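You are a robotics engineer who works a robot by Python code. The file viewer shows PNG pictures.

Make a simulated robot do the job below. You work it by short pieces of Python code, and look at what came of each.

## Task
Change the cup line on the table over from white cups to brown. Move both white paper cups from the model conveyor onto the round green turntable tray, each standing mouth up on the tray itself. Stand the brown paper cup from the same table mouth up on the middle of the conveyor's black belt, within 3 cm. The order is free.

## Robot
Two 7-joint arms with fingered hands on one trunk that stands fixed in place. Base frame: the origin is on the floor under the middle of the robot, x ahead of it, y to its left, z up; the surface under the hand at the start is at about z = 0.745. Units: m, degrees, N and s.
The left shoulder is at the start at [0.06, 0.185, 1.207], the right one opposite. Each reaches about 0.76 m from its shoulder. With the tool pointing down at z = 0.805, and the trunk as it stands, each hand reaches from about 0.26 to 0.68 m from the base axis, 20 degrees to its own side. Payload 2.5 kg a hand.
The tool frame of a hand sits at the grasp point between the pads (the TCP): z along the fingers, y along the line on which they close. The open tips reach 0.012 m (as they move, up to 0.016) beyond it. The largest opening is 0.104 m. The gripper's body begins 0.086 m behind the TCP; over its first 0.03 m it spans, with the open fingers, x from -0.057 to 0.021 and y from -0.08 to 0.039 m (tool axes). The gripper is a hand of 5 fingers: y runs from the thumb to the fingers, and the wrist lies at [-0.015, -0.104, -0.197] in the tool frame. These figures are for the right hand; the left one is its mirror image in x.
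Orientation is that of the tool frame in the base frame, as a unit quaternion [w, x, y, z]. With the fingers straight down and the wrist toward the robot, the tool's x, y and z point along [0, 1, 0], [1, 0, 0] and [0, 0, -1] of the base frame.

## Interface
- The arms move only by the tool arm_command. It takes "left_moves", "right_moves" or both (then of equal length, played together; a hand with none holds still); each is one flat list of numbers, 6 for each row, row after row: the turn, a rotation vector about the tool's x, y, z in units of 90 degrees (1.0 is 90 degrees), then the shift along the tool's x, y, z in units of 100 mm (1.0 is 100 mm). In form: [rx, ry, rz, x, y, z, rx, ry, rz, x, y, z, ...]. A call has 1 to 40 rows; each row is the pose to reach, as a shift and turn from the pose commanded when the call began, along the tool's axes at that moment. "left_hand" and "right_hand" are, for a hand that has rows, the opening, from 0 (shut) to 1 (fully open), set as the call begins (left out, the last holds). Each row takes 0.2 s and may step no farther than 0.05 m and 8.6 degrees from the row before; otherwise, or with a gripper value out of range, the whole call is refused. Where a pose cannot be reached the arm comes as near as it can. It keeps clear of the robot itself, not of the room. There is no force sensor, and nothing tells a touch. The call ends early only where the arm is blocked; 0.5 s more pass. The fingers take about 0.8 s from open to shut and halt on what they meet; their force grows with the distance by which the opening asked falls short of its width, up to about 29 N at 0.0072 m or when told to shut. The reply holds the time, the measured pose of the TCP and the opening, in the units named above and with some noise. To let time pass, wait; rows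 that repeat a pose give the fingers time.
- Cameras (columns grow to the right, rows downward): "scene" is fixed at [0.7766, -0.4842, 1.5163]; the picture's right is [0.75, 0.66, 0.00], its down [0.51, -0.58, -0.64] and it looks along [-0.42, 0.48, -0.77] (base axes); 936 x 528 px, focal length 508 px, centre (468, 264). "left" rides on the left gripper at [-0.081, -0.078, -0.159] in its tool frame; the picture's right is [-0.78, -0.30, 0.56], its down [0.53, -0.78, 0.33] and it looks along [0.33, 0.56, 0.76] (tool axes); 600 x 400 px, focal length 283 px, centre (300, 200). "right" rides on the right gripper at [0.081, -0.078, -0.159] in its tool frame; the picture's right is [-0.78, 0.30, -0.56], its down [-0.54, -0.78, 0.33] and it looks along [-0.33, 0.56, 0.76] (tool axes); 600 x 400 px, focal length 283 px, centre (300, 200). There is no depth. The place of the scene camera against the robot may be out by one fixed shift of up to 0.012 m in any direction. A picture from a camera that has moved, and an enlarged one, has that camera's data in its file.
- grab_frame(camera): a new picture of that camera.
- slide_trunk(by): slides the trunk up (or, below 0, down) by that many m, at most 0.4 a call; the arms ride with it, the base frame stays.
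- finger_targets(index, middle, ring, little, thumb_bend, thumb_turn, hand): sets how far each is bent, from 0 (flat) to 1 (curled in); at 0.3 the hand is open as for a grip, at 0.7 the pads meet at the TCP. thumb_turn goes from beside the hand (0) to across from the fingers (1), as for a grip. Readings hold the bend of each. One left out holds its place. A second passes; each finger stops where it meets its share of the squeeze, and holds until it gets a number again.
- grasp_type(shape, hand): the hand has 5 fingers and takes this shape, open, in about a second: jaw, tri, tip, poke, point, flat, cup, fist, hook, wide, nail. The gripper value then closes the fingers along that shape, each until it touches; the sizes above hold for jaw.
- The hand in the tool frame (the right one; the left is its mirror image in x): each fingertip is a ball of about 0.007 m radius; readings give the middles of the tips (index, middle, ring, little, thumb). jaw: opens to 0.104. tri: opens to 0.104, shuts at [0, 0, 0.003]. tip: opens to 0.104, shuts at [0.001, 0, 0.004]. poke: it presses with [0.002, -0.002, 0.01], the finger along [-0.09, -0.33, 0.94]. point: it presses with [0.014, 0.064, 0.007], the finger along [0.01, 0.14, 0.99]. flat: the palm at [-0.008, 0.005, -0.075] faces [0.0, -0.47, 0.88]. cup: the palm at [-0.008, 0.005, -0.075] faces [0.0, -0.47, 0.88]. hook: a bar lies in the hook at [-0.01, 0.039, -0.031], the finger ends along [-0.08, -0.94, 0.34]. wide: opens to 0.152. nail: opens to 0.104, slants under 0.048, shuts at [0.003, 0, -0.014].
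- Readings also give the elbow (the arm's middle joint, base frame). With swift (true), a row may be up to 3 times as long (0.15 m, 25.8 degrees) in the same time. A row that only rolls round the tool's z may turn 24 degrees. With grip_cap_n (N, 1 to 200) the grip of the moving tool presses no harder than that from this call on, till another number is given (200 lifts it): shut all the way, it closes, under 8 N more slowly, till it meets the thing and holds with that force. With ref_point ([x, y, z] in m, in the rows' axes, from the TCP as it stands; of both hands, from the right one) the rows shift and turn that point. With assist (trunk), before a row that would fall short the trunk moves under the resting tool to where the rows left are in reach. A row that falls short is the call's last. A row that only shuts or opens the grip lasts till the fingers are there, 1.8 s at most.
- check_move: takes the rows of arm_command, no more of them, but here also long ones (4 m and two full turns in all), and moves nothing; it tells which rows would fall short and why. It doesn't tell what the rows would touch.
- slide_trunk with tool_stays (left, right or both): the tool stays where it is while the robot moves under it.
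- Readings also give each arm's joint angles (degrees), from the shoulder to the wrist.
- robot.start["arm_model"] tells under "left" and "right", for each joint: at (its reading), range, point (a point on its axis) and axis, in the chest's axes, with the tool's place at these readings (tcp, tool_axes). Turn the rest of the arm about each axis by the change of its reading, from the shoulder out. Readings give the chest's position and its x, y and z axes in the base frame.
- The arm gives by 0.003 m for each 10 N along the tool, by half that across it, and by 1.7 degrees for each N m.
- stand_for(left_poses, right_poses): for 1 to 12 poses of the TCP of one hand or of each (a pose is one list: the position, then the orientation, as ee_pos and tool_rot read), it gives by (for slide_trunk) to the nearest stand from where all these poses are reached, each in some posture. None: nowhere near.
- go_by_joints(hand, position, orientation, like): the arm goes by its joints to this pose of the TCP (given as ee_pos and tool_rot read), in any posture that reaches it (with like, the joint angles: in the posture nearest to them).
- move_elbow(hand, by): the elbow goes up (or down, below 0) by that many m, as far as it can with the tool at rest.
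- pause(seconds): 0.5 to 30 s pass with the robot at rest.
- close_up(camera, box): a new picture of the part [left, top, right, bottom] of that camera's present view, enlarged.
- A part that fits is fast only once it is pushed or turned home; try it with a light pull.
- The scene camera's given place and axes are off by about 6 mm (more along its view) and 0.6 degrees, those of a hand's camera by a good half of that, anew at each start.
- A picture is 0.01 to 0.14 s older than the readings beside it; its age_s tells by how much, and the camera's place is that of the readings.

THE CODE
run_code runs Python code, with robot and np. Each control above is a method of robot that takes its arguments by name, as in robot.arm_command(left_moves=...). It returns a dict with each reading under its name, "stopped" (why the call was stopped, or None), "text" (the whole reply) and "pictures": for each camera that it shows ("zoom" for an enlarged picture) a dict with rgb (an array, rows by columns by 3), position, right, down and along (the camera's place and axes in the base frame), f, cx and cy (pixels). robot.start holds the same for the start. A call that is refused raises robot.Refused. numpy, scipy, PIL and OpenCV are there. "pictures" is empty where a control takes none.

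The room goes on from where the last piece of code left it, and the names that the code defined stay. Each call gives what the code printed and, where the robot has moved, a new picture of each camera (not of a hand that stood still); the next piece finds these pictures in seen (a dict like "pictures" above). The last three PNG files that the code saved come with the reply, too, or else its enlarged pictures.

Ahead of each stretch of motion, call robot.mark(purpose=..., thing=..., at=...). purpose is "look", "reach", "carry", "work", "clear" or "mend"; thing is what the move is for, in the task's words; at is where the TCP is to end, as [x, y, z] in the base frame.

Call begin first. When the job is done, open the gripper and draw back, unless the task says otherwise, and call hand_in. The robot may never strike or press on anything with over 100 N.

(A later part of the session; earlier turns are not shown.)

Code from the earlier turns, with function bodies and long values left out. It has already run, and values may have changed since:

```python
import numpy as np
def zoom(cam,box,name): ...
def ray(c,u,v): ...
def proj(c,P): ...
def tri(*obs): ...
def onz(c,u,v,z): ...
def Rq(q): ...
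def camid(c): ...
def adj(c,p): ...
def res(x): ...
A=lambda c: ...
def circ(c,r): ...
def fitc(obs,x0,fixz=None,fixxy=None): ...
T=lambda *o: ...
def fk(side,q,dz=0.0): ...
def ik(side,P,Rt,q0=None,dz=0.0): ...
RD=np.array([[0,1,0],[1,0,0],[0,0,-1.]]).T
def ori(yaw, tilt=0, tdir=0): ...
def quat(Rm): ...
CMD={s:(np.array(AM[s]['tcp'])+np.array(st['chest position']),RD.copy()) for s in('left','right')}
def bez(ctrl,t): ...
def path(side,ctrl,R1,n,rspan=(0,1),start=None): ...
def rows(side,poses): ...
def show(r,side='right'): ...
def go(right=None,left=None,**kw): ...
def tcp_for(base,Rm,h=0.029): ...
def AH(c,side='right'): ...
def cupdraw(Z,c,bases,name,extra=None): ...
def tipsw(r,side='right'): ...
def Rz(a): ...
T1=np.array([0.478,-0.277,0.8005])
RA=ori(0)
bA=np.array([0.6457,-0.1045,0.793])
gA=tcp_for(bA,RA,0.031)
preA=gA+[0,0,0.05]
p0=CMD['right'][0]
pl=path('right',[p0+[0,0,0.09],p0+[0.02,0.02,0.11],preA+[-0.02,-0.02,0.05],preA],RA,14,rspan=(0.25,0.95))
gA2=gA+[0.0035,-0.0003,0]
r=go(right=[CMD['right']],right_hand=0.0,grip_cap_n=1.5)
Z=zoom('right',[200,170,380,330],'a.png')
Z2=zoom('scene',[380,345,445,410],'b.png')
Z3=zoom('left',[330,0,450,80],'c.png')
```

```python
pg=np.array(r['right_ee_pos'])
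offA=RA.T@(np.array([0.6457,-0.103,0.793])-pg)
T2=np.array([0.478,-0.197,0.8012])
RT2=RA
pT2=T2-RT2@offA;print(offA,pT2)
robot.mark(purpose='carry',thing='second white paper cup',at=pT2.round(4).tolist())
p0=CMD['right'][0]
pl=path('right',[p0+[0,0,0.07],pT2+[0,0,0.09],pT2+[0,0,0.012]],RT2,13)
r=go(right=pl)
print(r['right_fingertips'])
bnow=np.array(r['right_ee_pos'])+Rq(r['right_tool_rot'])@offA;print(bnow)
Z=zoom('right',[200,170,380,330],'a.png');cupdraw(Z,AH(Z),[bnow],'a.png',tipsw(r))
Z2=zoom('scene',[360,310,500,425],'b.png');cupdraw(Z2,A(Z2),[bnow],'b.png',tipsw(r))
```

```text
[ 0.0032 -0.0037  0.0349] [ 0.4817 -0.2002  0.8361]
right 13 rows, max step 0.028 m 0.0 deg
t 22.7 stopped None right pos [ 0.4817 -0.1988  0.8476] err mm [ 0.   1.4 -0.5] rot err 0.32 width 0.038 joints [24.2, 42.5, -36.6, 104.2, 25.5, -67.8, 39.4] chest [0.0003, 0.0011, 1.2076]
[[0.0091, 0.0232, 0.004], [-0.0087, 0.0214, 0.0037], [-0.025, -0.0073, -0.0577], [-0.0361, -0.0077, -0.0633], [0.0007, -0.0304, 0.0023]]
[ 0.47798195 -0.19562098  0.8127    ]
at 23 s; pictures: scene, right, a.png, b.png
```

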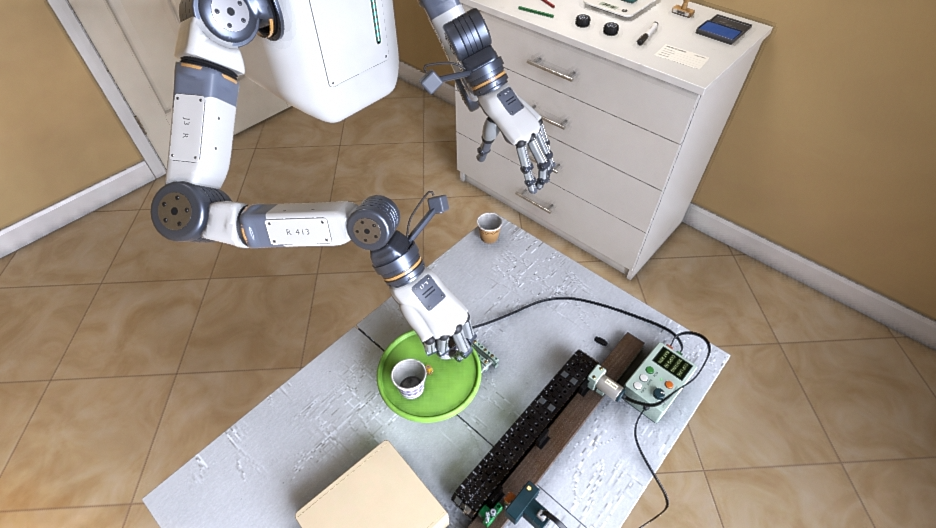

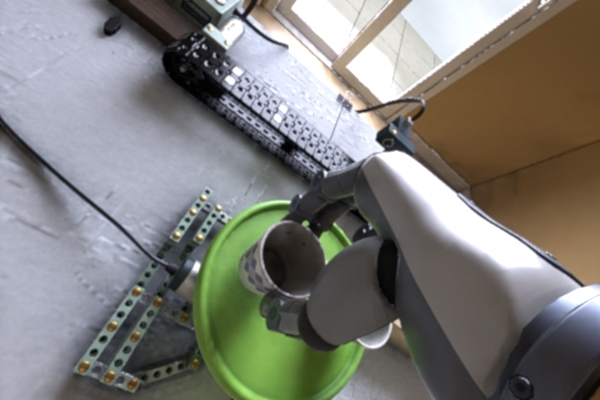

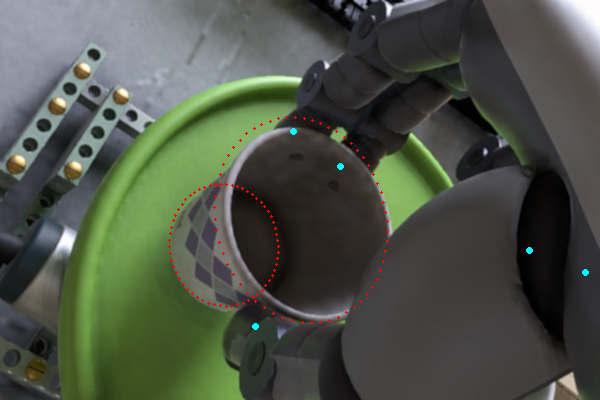

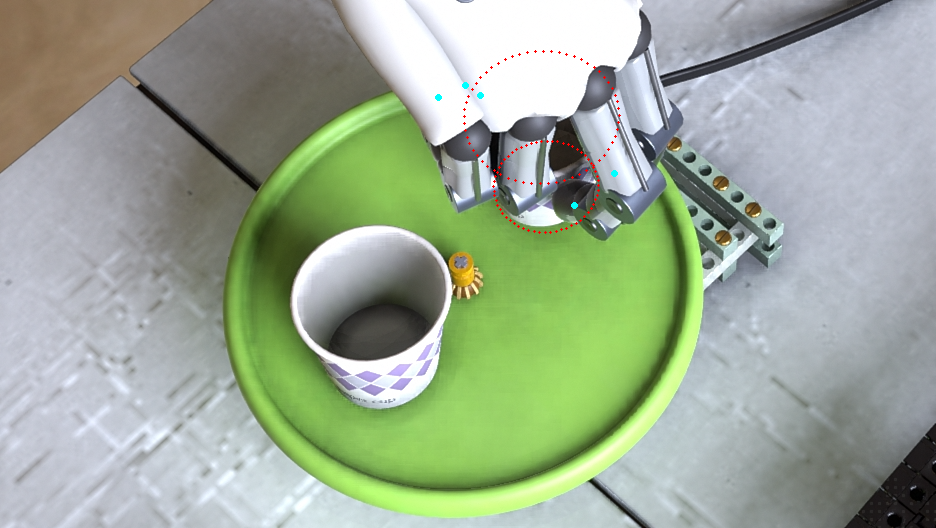

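```python
r=go(right=path('right',[pT2+[0,-0.002,0.0003]],RT2,3))
robot.mark(purpose='clear',thing='second white paper cup on the tray',at=(CMD['right'][0]+[0,0,0.05]).round(4).tolist())
r=go(right=[CMD['right']],right_hand=0.70)
Z=zoom('right',[200,170,380,330],'a.png');cupdraw(Z,AH(Z),[T2],'a.png',tipsw(r))
bC=np.array([0.3311,0.0856,0.7455])
G=np.array([0.0,-0.003,0.004])
for yaw in (20,35,50):
    RC=ori(yaw);gC=tcp_for(bC,RC,0.031)
    for dz in (0,0.05,0.12):
        q,e=ik('right',gC+[0,0,dz],RC,q0=r['right_joint angles']);print(yaw,dz,q.round(0),round(e,1),fk('right',q)[2][3].round(3))
RC=ori(35);gC=tcp_for(bC,RC,0.031);preC=gC+[0,0,0.05]
p0=CMD['right'][0]
N=17
plR=path('right',[p0+[0,0,0.09],p0+[-0.01,0.02,0.10],preC+[0.02,-0.04,0.09],preC],RC,N,rspan=(0.25,0.95))
pL=np.array([0.38,0.32,1.0])
plL=path('left',[pL],RD,10);plL+=[plL[-1]]*(N-10)
dn=path('right',[gC],RC,5,start=plR[-1])
print(robot.check_move(right_moves=rows('right',plR+dn),left_moves=rows('left',plL+[plL[-1]]*5))['text'])
print(np.c_[[p for p,_ in plR],[p for p,_ in plL]].round(3))
```

```text
right 3 rows, max step 0.006 m 0.0 deg
t 23.5 stopped None right pos [ 0.4814 -0.2019  0.8359] err mm [-0.3  0.3 -0.5] rot err 0.32 width 0.0379 joints [23.2, 42.1, -36.9, 102.5, 24.7, -65.7, 39.2] chest [0.0003, 0.0011, 1.2076]
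right 1 rows, max step 0.000 m 0.0 deg
t 24.7 stopped None right pos [ 0.4815 -0.202   0.8362] err mm [-0.2  0.2 -0.2] rot err 0.24 width 0.0715 joints [23.2, 42.1, -36.9, 102.5, 24.7, -65.7, 39.2] chest [0.0003, 0.0011, 1.2076]
20 0 [ 15.   7. -66. 101. -10. -76.  49.] 0.0 [ 0.139 -0.202  0.949]
20 0.05 [ 20.   7. -66. 110.  -6. -86.  48.] 0.0 [ 0.159 -0.2    0.956]
20 0.12 [  28.    4.  -65.  118.    0. -101.   49.] 0.0 [ 0.195 -0.187  0.973]
35 0 [ 18.  12. -66. 103.   1. -68.  36.] 0.0 [ 0.153 -0.223  0.956]
35 0.05 [ 23.  12. -66. 111.   5. -78.  36.] 0.0 [ 0.171 -0.223  0.964]
35 0.12 [ 31.  10. -64. 120.  12. -92.  38.] 0.0 [ 0.207 -0.213  0.981]
50 0 [ 23.  16. -67. 102.  15. -61.  21.] 0.0 [ 0.171 -0.24   0.967]
50 0.05 [ 27.  16. -66. 110.  19. -71.  22.] 0.0 [ 0.188 -0.241  0.975]
50 0.12 [ 35.  14. -63. 119.  25. -84.  26.] 0.0 [ 0.219 -0.234  0.994]
right 22 rows, max step 0.035 m 4.4 deg
left 22 rows, max step 0.038 m 0.0 deg
every row is in reach
left fingertips at the last pose, as now bent (base frame): [[0.438, 0.313, 0.997], [0.439, 0.33, 0.996], [0.44, 0.347, 1.0], [0.437, 0.362, 1.019], [0.321, 0.319, 0.998]]
right fingertips at the last pose, as now bent (base frame): [[0.363, 0.119, 0.776], [0.373, 0.104, 0.776], [0.341, 0.062, 0.836], [0.347, 0.052, 0.842], [0.296, 0.061, 0.777]]
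[[ 0.482 -0.202  0.84   0.378  0.076  0.957]
 [ 0.482 -0.202  0.852  0.378  0.095  0.96 ]
 [ 0.481 -0.2    0.869  0.378  0.123  0.965]
 [ 0.477 -0.192  0.891  0.379  0.157  0.971]
 [ 0.467 -0.173  0.908  0.379  0.194  0.978]
 [ 0.453 -0.147  0.915  0.379  0.232  0.984]
 [ 0.438 -0.117  0.917  0.38   0.266  0.99 ]
 [ 0.422 -0.086  0.915  0.38   0.294  0.995]
 [ 0.406 -0.055  0.91   0.38   0.313  0.999]
 [ 0.39  -0.024  0.903  0.38   0.32   1.   ]
 [ 0.376  0.004  0.893  0.38   0.32   1.   ]
 [ 0.363  0.03   0.882  0.38   0.32   1.   ]
 [ 0.352  0.052  0.869  0.38   0.32   1.   ]
 [ 0.343  0.069  0.856  0.38   0.32   1.   ]
 [ 0.337  0.08   0.843  0.38   0.32   1.   ]
 [ 0.334  0.086  0.834  0.38   0.32   1.   ]
 [ 0.334  0.087  0.831  0.38   0.32   1.   ]]
at 25 s; pictures: scene, right, a.png
```

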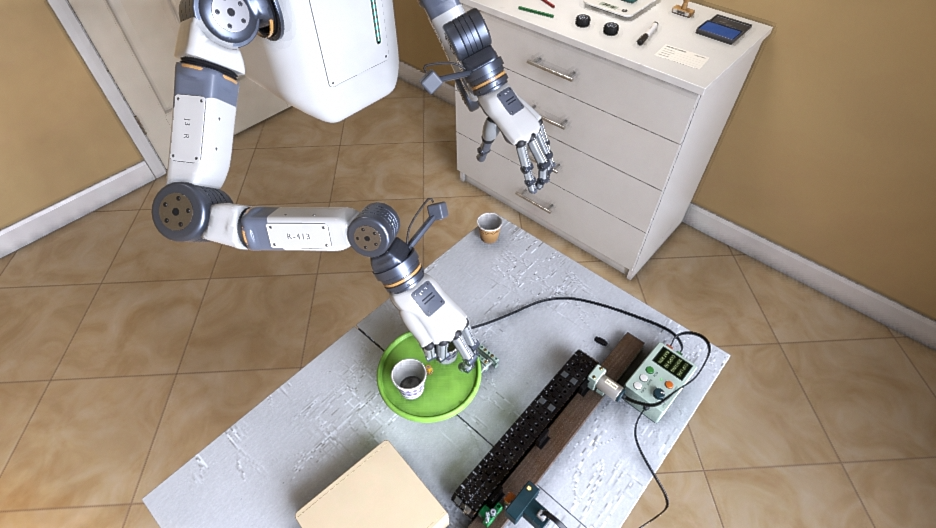

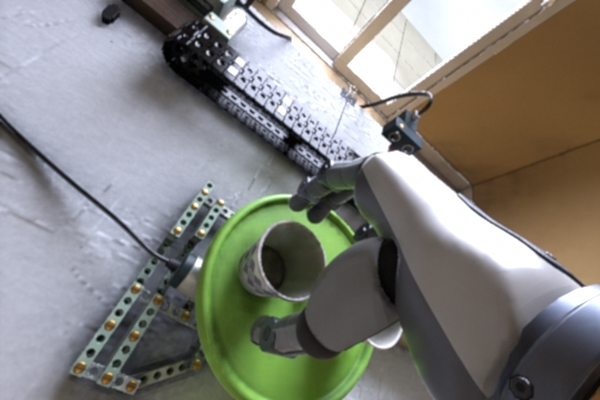

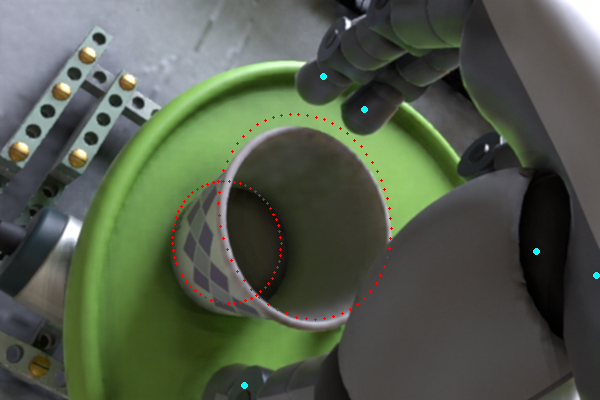

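```python
robot.mark(purpose='reach',thing='brown paper cup',at=gC.round(4).tolist())
r=go(right=plR,left=plL)
Z=zoom('right',[170,170,410,360],'a.png');cupdraw(Z,AH(Z),[bC],'a.png',tipsw(r))
Z2=zoom('scene',[360,310,500,425],'b.png');cupdraw(Z2,A(Z2),[T1,T2],'b.png')
Z3=zoom('scene',[430,170,550,260],'c.png');cupdraw(Z3,A(Z3),[bC],'c.png',tipsw(r))
```

```text
right 17 rows, max step 0.035 m 4.4 deg
left 17 rows, max step 0.038 m 0.0 deg
t 28.4 stopped None right pos [0.3322 0.0872 0.83  ] err mm [-1.4 -0.1 -0.5] rot err 0.12 width 0.0719 joints [26.4, 13.3, -69.5, 111.1, 6.5, -78.0, 40.5] chest [0.0003, 0.0011, 1.2074]
t 28.4 stopped None left pos [0.381  0.3198 1.0012] err mm [ 1.  -0.2  1.2] rot err 0.00 width 0.1037 joints [2.6, 45.7, 22.7, 129.6, 50.4, -98.2, 14.5] chest [0.0003, 0.0011, 1.2074]
at 29 s; pictures: scene, right, left, a.png, b.png, c.png
```

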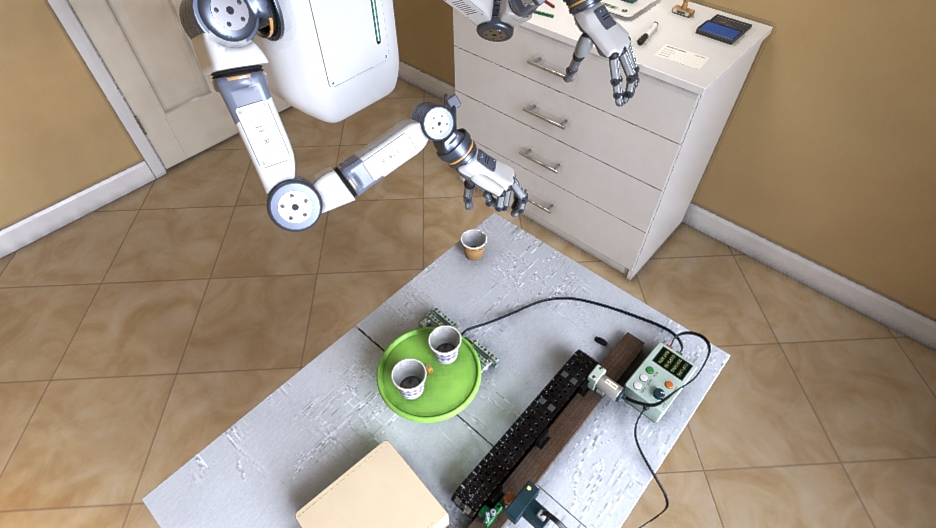

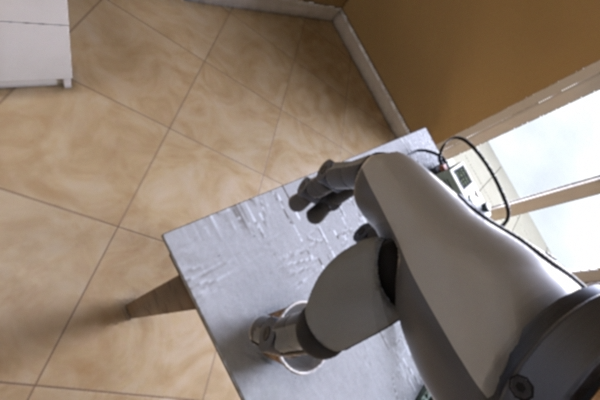

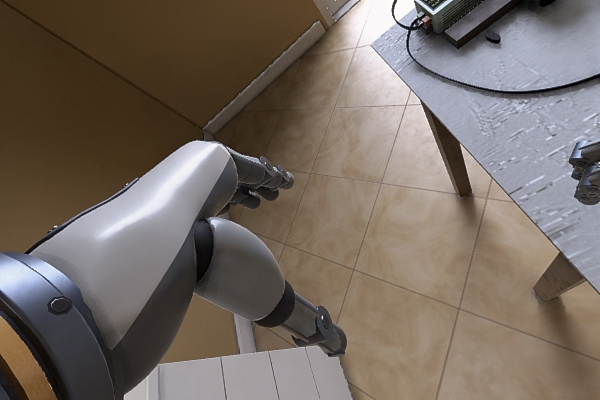

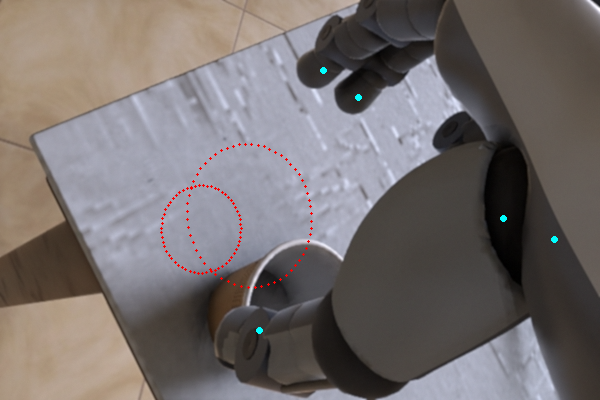

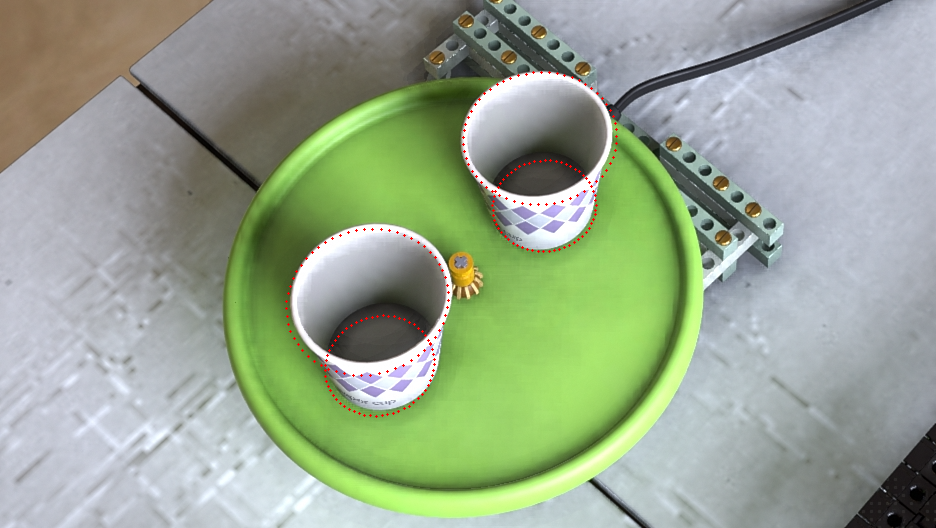

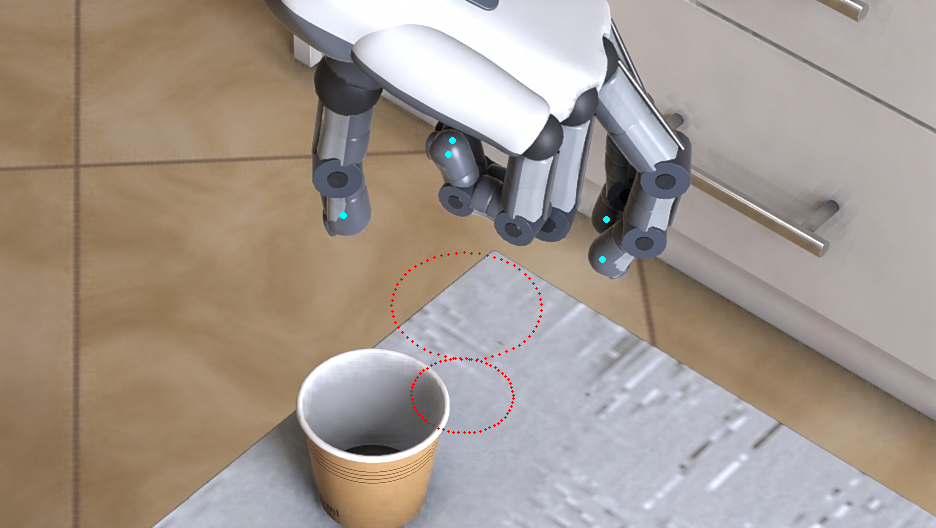

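```python
Za=zoom('scene',[440,215,510,272],'a.png')
Zb=zoom('right',[225,280,360,390],'b.png')
print(Za['age_s'],Zb['age_s'])
```

```text
0.035 0.035
at 29 s; pictures: a.png, b.png
```

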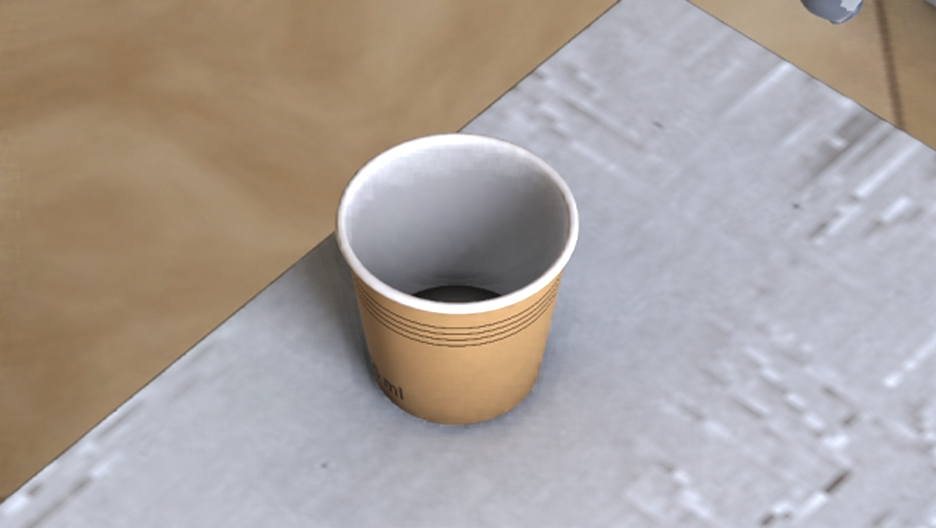

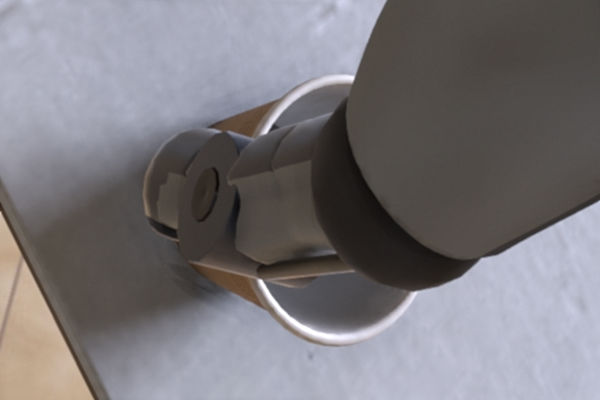

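```python
f1=fitc([(A(Za),[335,133,579,314])],[.33,.04,.79,.0256],fixz=0.7905);print(f1)
f2=fitc([(AH(Zb),[None,74,None,346]),(A(Za),[335,133,579,314])],[.33,.04,.79,.0256]);print(f2)
bC2=np.r_[f1[0][:2],0.7455]
cupdraw(Zb,AH(Zb),[bC2],'b.png')
gC=tcp_for(bC2,RC,0.031);print(gC)
p0=CMD['right'][0]
pl=path('right',[gC+[0,0,0.062],gC+[0,0,0.06],gC],RC,8)
print(np.array([p for p,_ in pl]).round(4))
print(robot.check_move(right_moves=rows('right',pl))['text'])
```

```text
(array([0.3376, 0.0295, 0.7905, 0.0258]), array([-0.5,  0.7,  0.5, -0.6,  0. ]))
(array([0.3455, 0.0204, 0.8035, 0.0254]), array([ 0.8, -0.6, -1. ,  0.2,  1. , -0.4]))
[0.34005746 0.03122073 0.7805    ]
[[0.3341 0.083  0.8314]
 [0.3354 0.0715 0.8338]
 [0.3373 0.055  0.8362]
 [0.3394 0.0373 0.8315]
 [0.34   0.0319 0.8135]
 [0.3401 0.0313 0.7968]
 [0.3401 0.0312 0.785 ]
 [0.3401 0.0312 0.7805]]
right 8 rows, max step 0.019 m 0.0 deg
every row is in reach
right fingertips at the last pose, as now bent (base frame): [[0.369, 0.062, 0.776], [0.38, 0.048, 0.776], [0.348, 0.006, 0.836], [0.354, -0.004, 0.842], [0.302, 0.005, 0.777]]
at 29 s; pictures: scene, b.png
```

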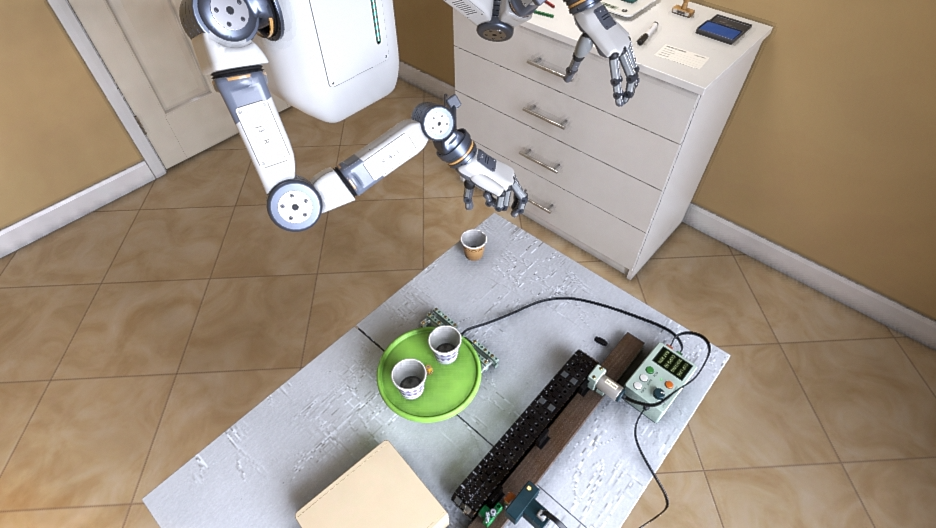

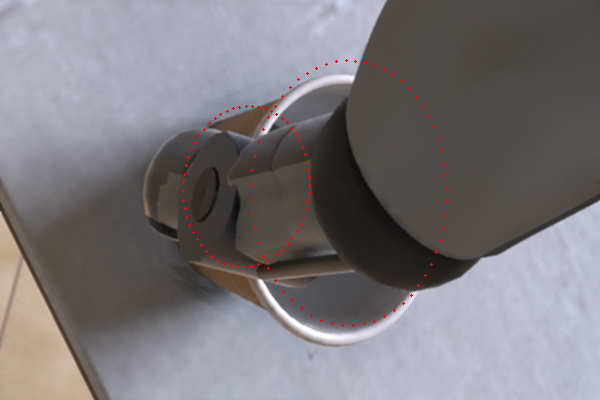

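```python
bC2=np.array([0.336,0.0275,0.7455])
gC=tcp_for(bC2,RC,0.031)+[0.0008,0,0]
robot.mark(purpose='reach',thing='brown paper cup',at=gC.round(4).tolist())
r=go(right=path('right',[gC+[0,0,0.062],gC+[0,0,0.06],gC],RC,8))
Z=zoom('right',[200,170,380,360],'a.png');cupdraw(Z,AH(Z),[bC2],'a.png',tipsw(r))
Z3=zoom('scene',[430,195,530,275],'c.png');cupdraw(Z3,A(Z3),[bC2],'c.png',tipsw(r))
```

```text
right 8 rows, max step 0.019 m 0.0 deg
t 30.4 stopped None right pos [0.3393 0.027  0.7784] err mm [ 0.  -2.2 -2.1] rot err 0.21 width 0.0719 joints [21.8, 25.6, -68.3, 109.8, 7.1, -63.8, 39.3] chest [0.0, -0.0005, 1.2071]
at 30 s; pictures: scene, right, a.png, c.png
```

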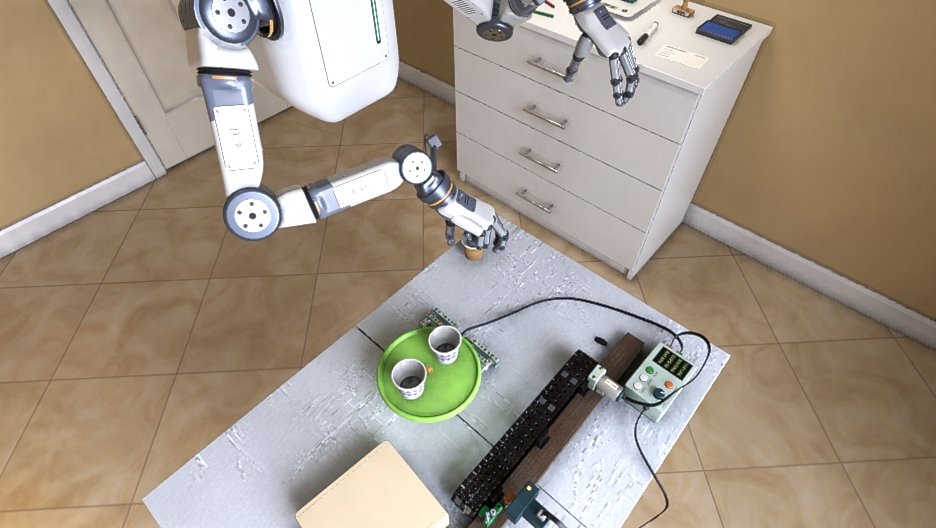

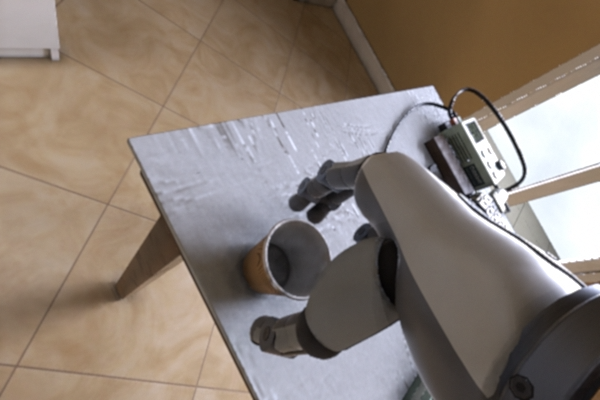

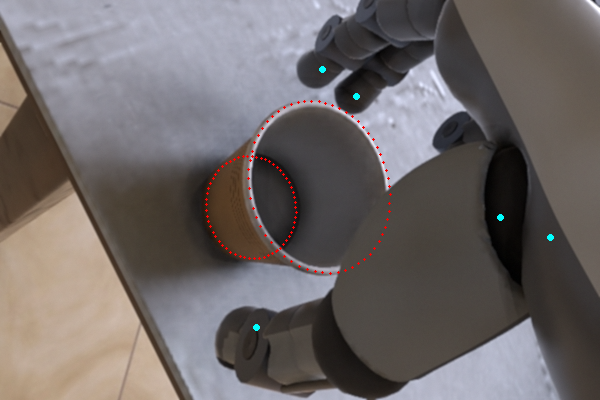

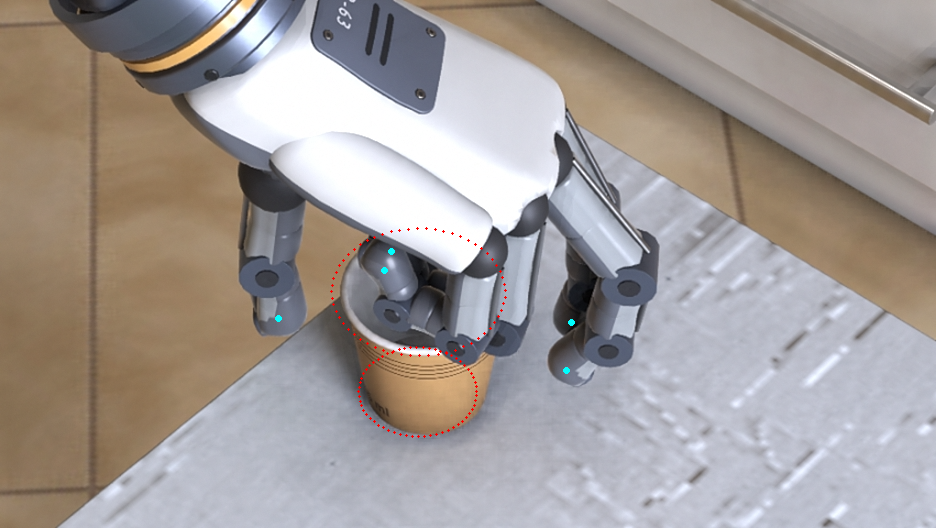

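```python
r=go(right=[CMD['right']],right_hand=0.0,grip_cap_n=1.3)
print(r['right_fingertips'],r['right_bend'])
Z=zoom('right',[200,170,380,360],'a.png');cupdraw(Z,AH(Z),[bC2],'a.png',tipsw(r))
Z3=zoom('scene',[430,195,530,275],'c.png');cupdraw(Z3,A(Z3),[bC2],'c.png',tipsw(r))
pg=np.array(r['right_ee_pos'])
offC=RC.T@(bC2-pg)
M=np.array([0.6455,-0.193,0.7932]);RM=ori(5)
pM=M-RM@offC;print(offC,pM)
p0=CMD['right'][0]
plM=path('right',[p0+[0,0,0.11],p0+[0.04,-0.02,0.13],pM+[-0.02,0.02,0.11],pM+[0,0,0.015]],RM,19,rspan=(0.15,0.9))
print(np.array([p for p,_ in plM]).round(3))
print(robot.check_move(right_moves=rows('right',plM+path('right',[pM],RM,3,start=plM[-1])))['text'])
Z4=zoom('scene',[430,330,640,528],'b.png');cupdraw(Z4,A(Z4),[M],'b.png',[[0.6455,-0.351,0.78],[0.6455,-0.036,0.78]])
```

```text
right 1 rows, max step 0.000 m 0.0 deg
t 32.1 stopped None right pos [0.3391 0.0272 0.7789] err mm [-0.2 -2.  -1.6] rot err 0.21 width 0.0388 joints [21.8, 25.6, -68.3, 109.9, 7.1, -63.9, 39.3] chest [0.0, -0.0005, 1.2071]
[[0.0092, 0.0249, 0.0034], [-0.0088, 0.0251, 0.0045], [-0.0248, -0.0072, -0.0567], [-0.0374, -0.0076, -0.0622], [0.0001, -0.0306, 0.0029]] [0.56, 0.56, 0.95, 0.97, 0.53, 1.0]
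[ 0.00202383 -0.0023673   0.0334    ] [ 0.64803468 -0.19480981  0.8266    ]
[[ 0.339  0.029  0.784]
 [ 0.34   0.029  0.795]
 [ 0.341  0.028  0.812]
 [ 0.346  0.025  0.834]
 [ 0.358  0.018  0.856]
 [ 0.378  0.004  0.875]
 [ 0.403 -0.013  0.888]
 [ 0.431 -0.033  0.897]
 [ 0.461 -0.054  0.902]
 [ 0.491 -0.076  0.904]
 [ 0.521 -0.098  0.904]
 [ 0.549 -0.119  0.901]
 [ 0.576 -0.138  0.896]
 [ 0.6   -0.156  0.889]
 [ 0.619 -0.172  0.879]
 [ 0.634 -0.183  0.867]
 [ 0.643 -0.191  0.855]
 [ 0.647 -0.194  0.845]
 [ 0.648 -0.195  0.842]]
right 22 rows, max step 0.037 m 3.1 deg
every row is in reach
right fingertips at the last pose, as now bent (base frame): [[0.671, -0.184, 0.822], [0.673, -0.202, 0.822], [0.643, -0.221, 0.882], [0.643, -0.233, 0.888], [0.616, -0.198, 0.823]]
at 32 s; pictures: scene, right, a.png, c.png, b.png
```

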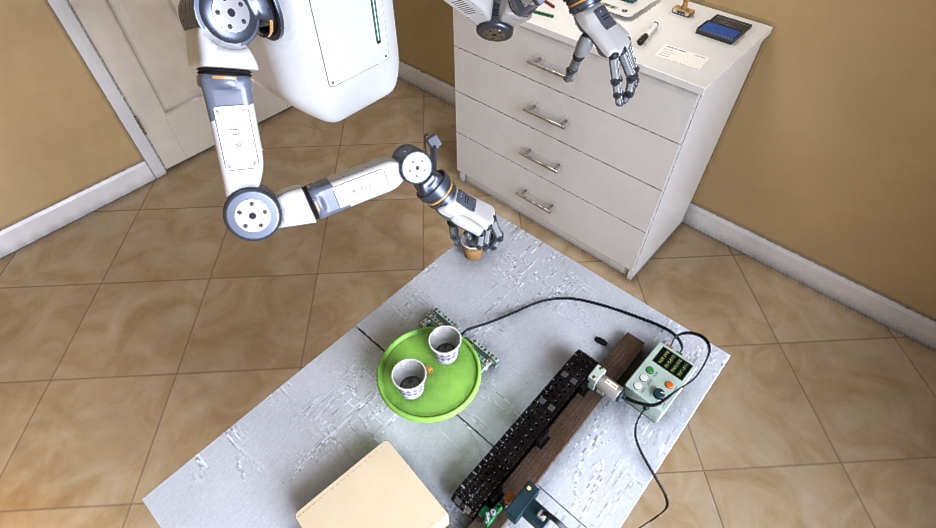

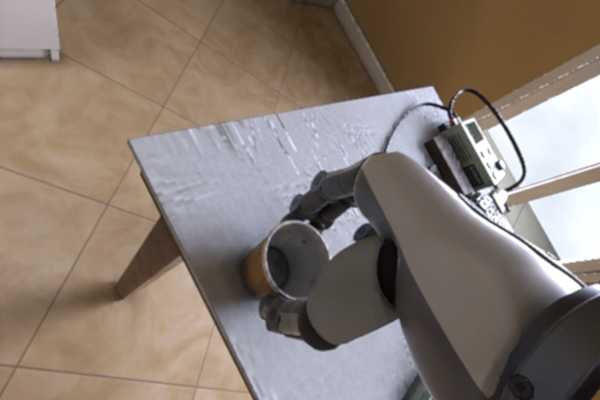

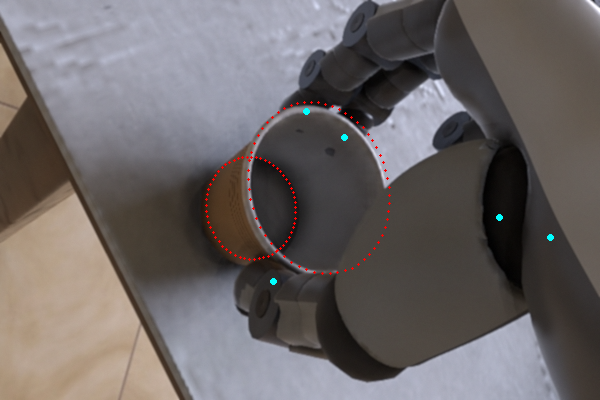

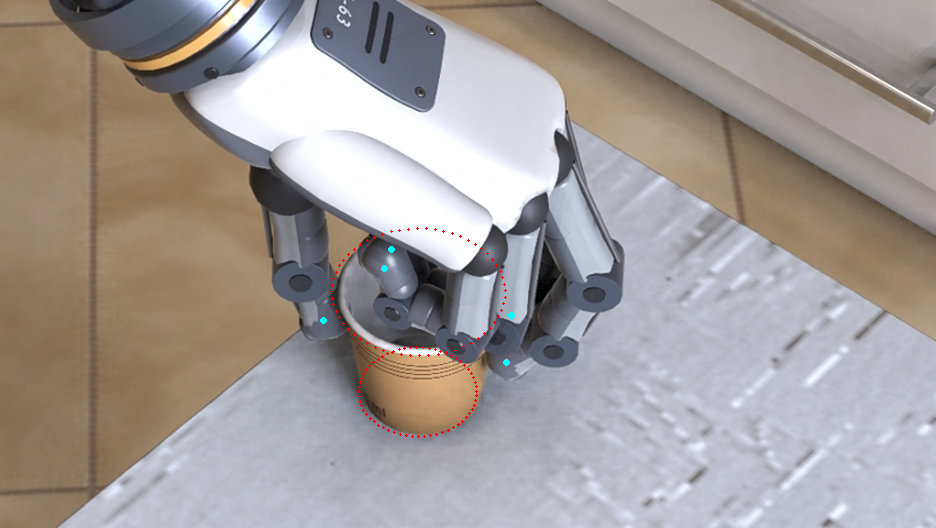

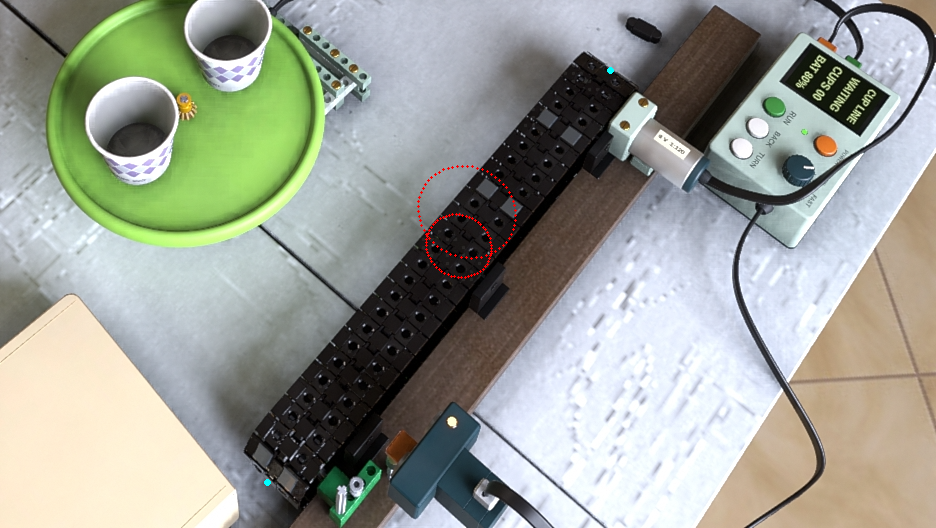

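```python
M=np.array([0.6455,-0.1915,0.7932]);pM=M-RM@offC
robot.mark(purpose='carry',thing='brown paper cup',at=pM.round(4).tolist())
plM=path('right',[p0+[0,0,0.11],p0+[0.04,-0.02,0.13],pM+[-0.02,0.02,0.11],pM+[0,0,0.014]],RM,19,rspan=(0.15,0.9))
r=go(right=plM)
print(r['right_fingertips'])
bnow=np.array(r['right_ee_pos'])+Rq(r['right_tool_rot'])@offC;print(bnow)
Z=zoom('right',[160,150,380,360],'a.png');cupdraw(Z,AH(Z),[bnow],'a.png',[[x,y,0.793] for x in(0.6265,0.6645) for y in(-0.13,-0.15,-0.17,-0.19)])
Z2=zoom('scene',[470,360,600,470],'b.png');cupdraw(Z2,A(Z2),[bnow],'b.png',tipsw(r))
```

```text
right 19 rows, max step 0.037 m 3.1 deg
t 36.4 stopped None right pos [ 0.6469 -0.1946  0.8391] err mm [-1.1 -1.3 -1.5] rot err 0.13 width 0.0364 joints [57.1, 16.9, -43.2, 38.3, 39.5, -47.5, 7.2] chest [-0.0001, -0.0001, 1.2069]
[[0.0095, 0.024, 0.0038], [-0.0095, 0.0242, 0.0038], [-0.0245, -0.0065, -0.0574], [-0.036, -0.0082, -0.0634], [0.0006, -0.0297, 0.0027]]
[ 0.64441224 -0.19273849  0.80569931]
at 36 s; pictures: scene, right, a.png, b.png
```

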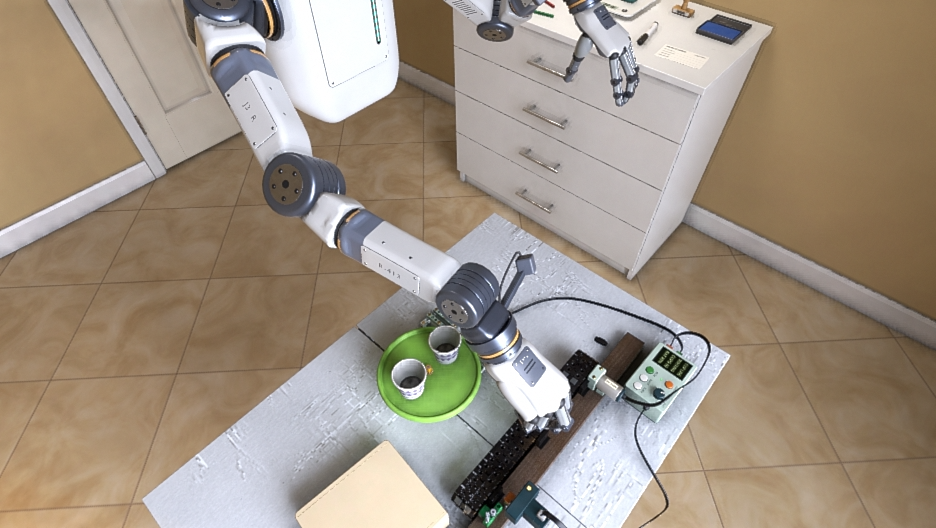

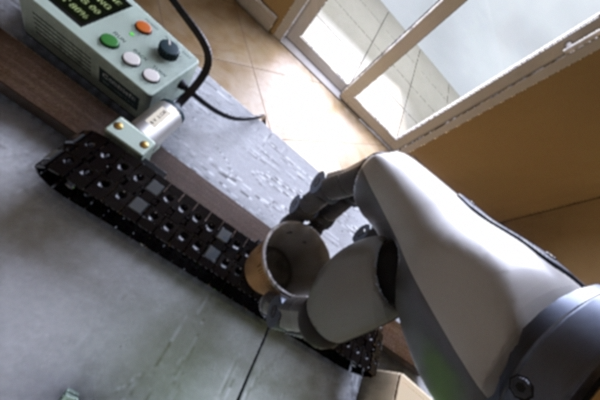

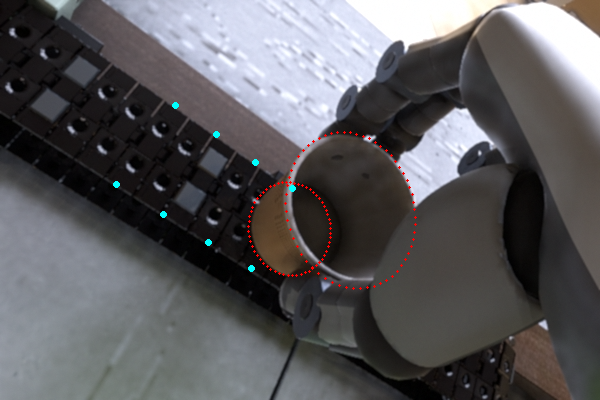

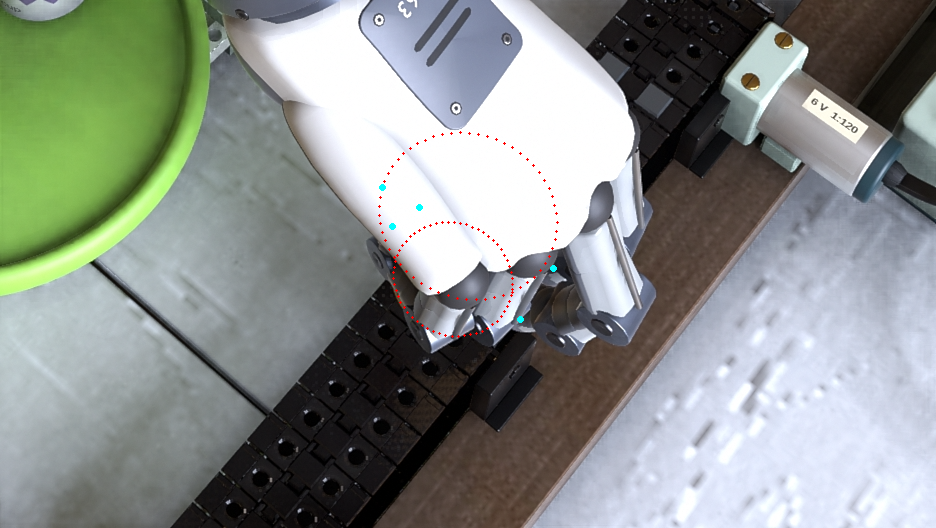

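```python
r=go(right=path('right',[pM+[0.001,0.001,0.0013]],RM,4))
print(np.array(r['right_ee_pos'])+Rq(r['right_tool_rot'])@offC)
robot.mark(purpose='clear',thing='brown paper cup on the belt',at=[0.47,-0.33,1.02])
r=go(right=[CMD['right']],right_hand=0.72)
Z=zoom('right',[160,150,380,360],'a.png');cupdraw(Z,AH(Z),[M],'a.png',[[x,y,0.793] for x in(0.6265,0.6645) for y in(-0.13,-0.15,-0.17,-0.19)])
p0=CMD['right'][0]
pE=np.array([0.47,-0.33,1.02])
plE=path('right',[p0+[0,0,0.10],p0+[-0.02,-0.01,0.16],pE],RD,13,rspan=(0.3,1))
print(np.array([p for p,_ in plE]).round(3))
print(robot.check_move(right_moves=rows('right',plE))['text'])
```

```text
right 4 rows, max step 0.004 m 0.0 deg
t 37.5 stopped None right pos [ 0.6487 -0.1924  0.8274] err mm [-0.3 -0.1 -0.5] rot err 0.13 width 0.0364 joints [57.5, 14.9, -43.0, 33.2, 40.1, -44.4, 5.0] chest [-0.0001, -0.0001, 1.2069]
[ 0.64621632 -0.19063287  0.79399388]
right 1 rows, max step 0.000 m 0.0 deg
t 38.8 stopped None right pos [ 0.6487 -0.1923  0.8275] err mm [-0.3  0.  -0.4] rot err 0.13 width 0.0772 joints [57.5, 14.9, -43.0, 33.2, 40.1, -44.4, 5.1] chest [-0.0001, -0.0001, 1.2069]
[[ 0.649 -0.192  0.834]
 [ 0.649 -0.193  0.849]
 [ 0.647 -0.194  0.873]
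 [ 0.642 -0.197  0.903]
 [ 0.629 -0.206  0.934]
 [ 0.608 -0.221  0.961]
 [ 0.582 -0.241  0.981]
 [ 0.554 -0.263  0.995]
 [ 0.528 -0.284  1.005]
 [ 0.505 -0.302  1.012]
 [ 0.486 -0.317  1.016]
 [ 0.474 -0.327  1.019]
 [ 0.47  -0.33   1.02 ]]
right 13 rows, max step 0.039 m 0.8 deg
every row is in reach
right fingertips at the last pose, as now bent (base frame): [[0.514, -0.322, 1.015], [0.513, -0.34, 1.015], [0.462, -0.356, 1.074], [0.461, -0.367, 1.081], [0.423, -0.331, 1.016]]
at 39 s; pictures: scene, right, a.png
```

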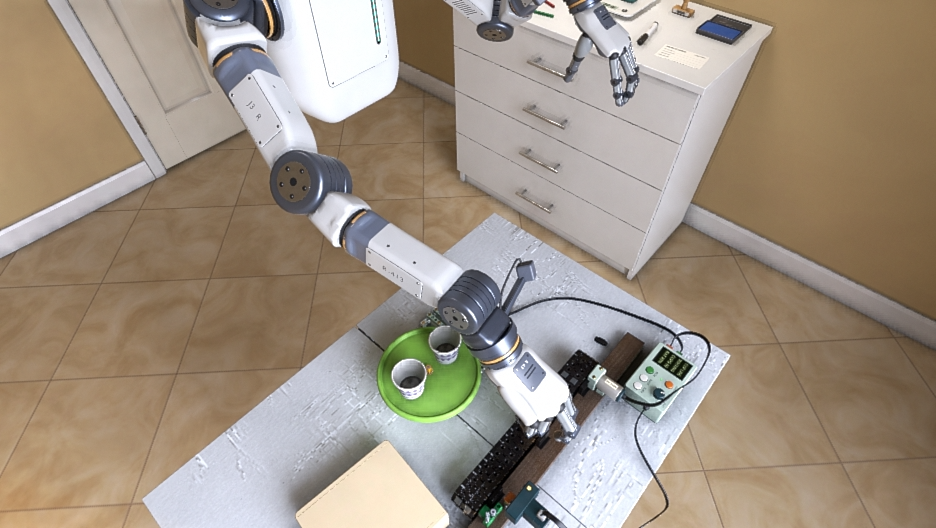

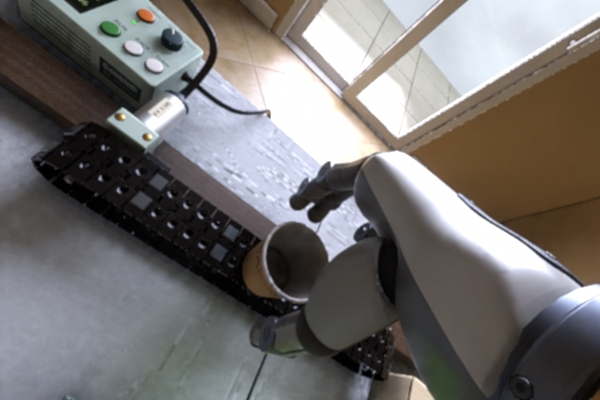

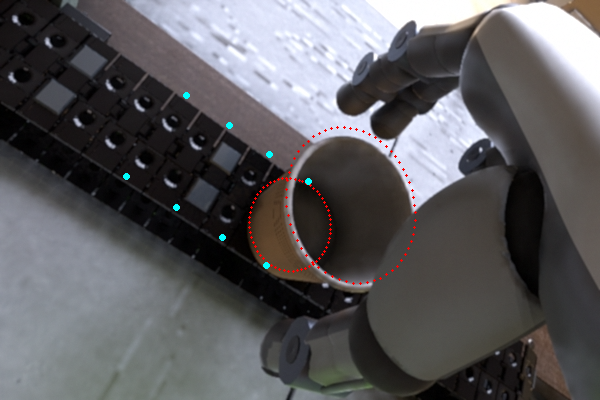

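```python
r=go(right=plE,right_hand=1.0)
Za=zoom('scene',[490,375,580,450],'a.png')
Zb=zoom('scene',[360,300,660,528],'b.png');cupdraw(Zb,A(Zb),[M],'b.png')
Zc=zoom('right',[20,60,320,320],'c.png');cupdraw(Zc,AH(Zc),[M],'c.png')
```

```text
right 13 rows, max step 0.039 m 0.8 deg
t 41.9 stopped None right pos [ 0.4699 -0.3308  1.0192] err mm [-0.1 -0.8 -0.8] rot err 0.30 width 0.097 joints [36.0, 70.4, -23.4, 107.7, 63.1, -74.0, 25.3] chest [0.0004, 0.0006, 1.2089]
at 43 s; pictures: scene, right, a.png, b.png, c.png
```

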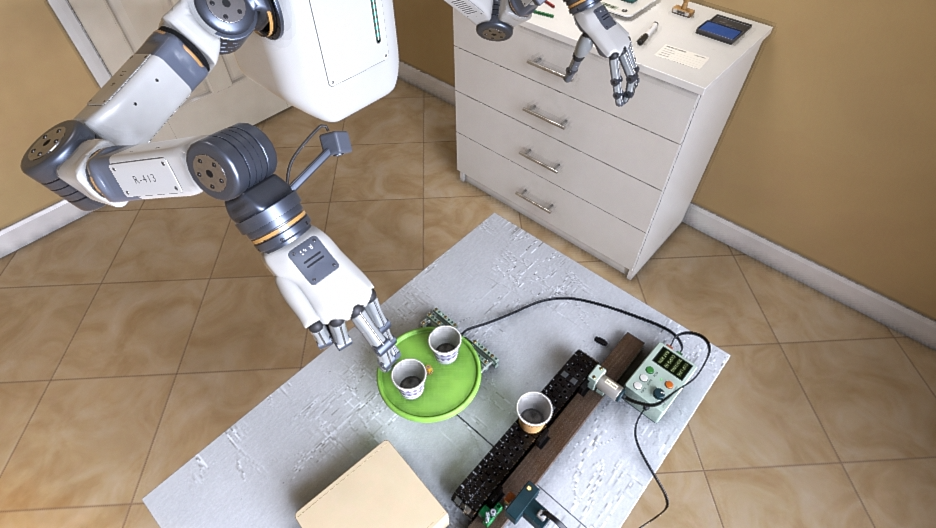

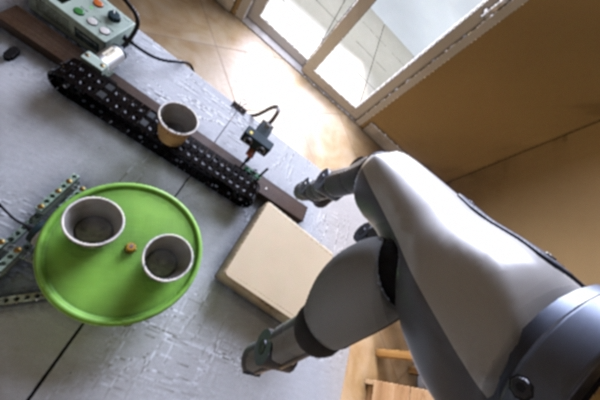

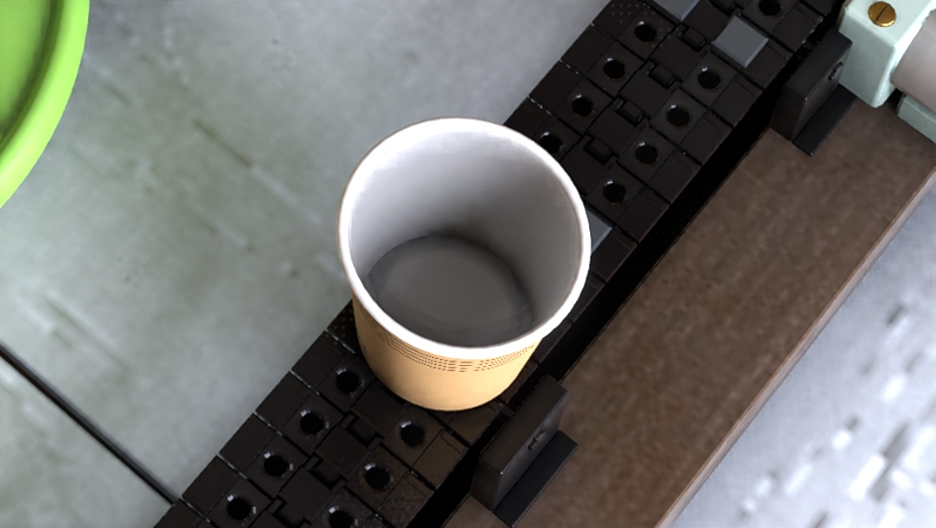

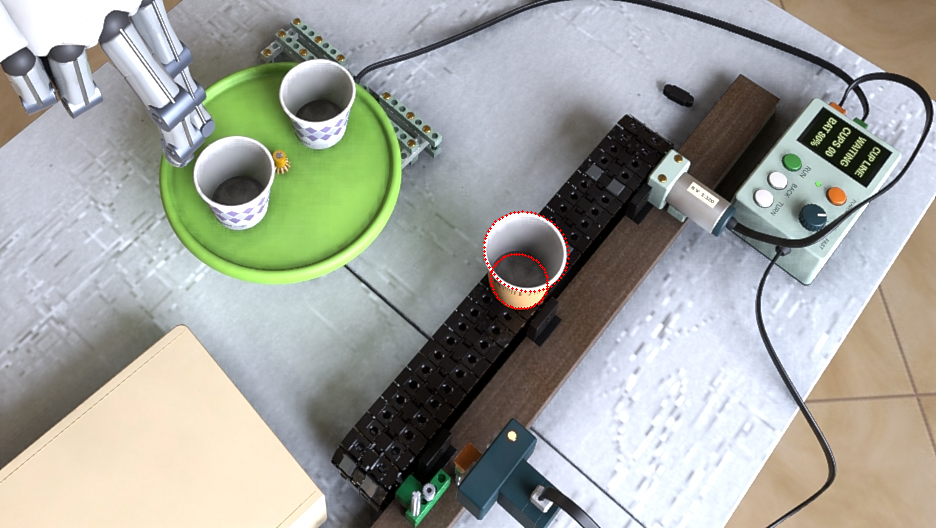

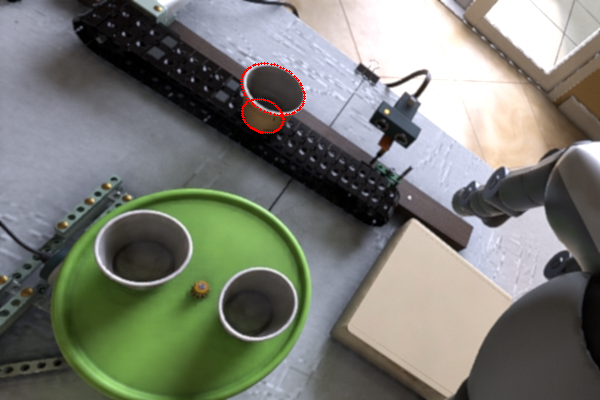

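Request:
hand_in()

```text
Handed in.
```

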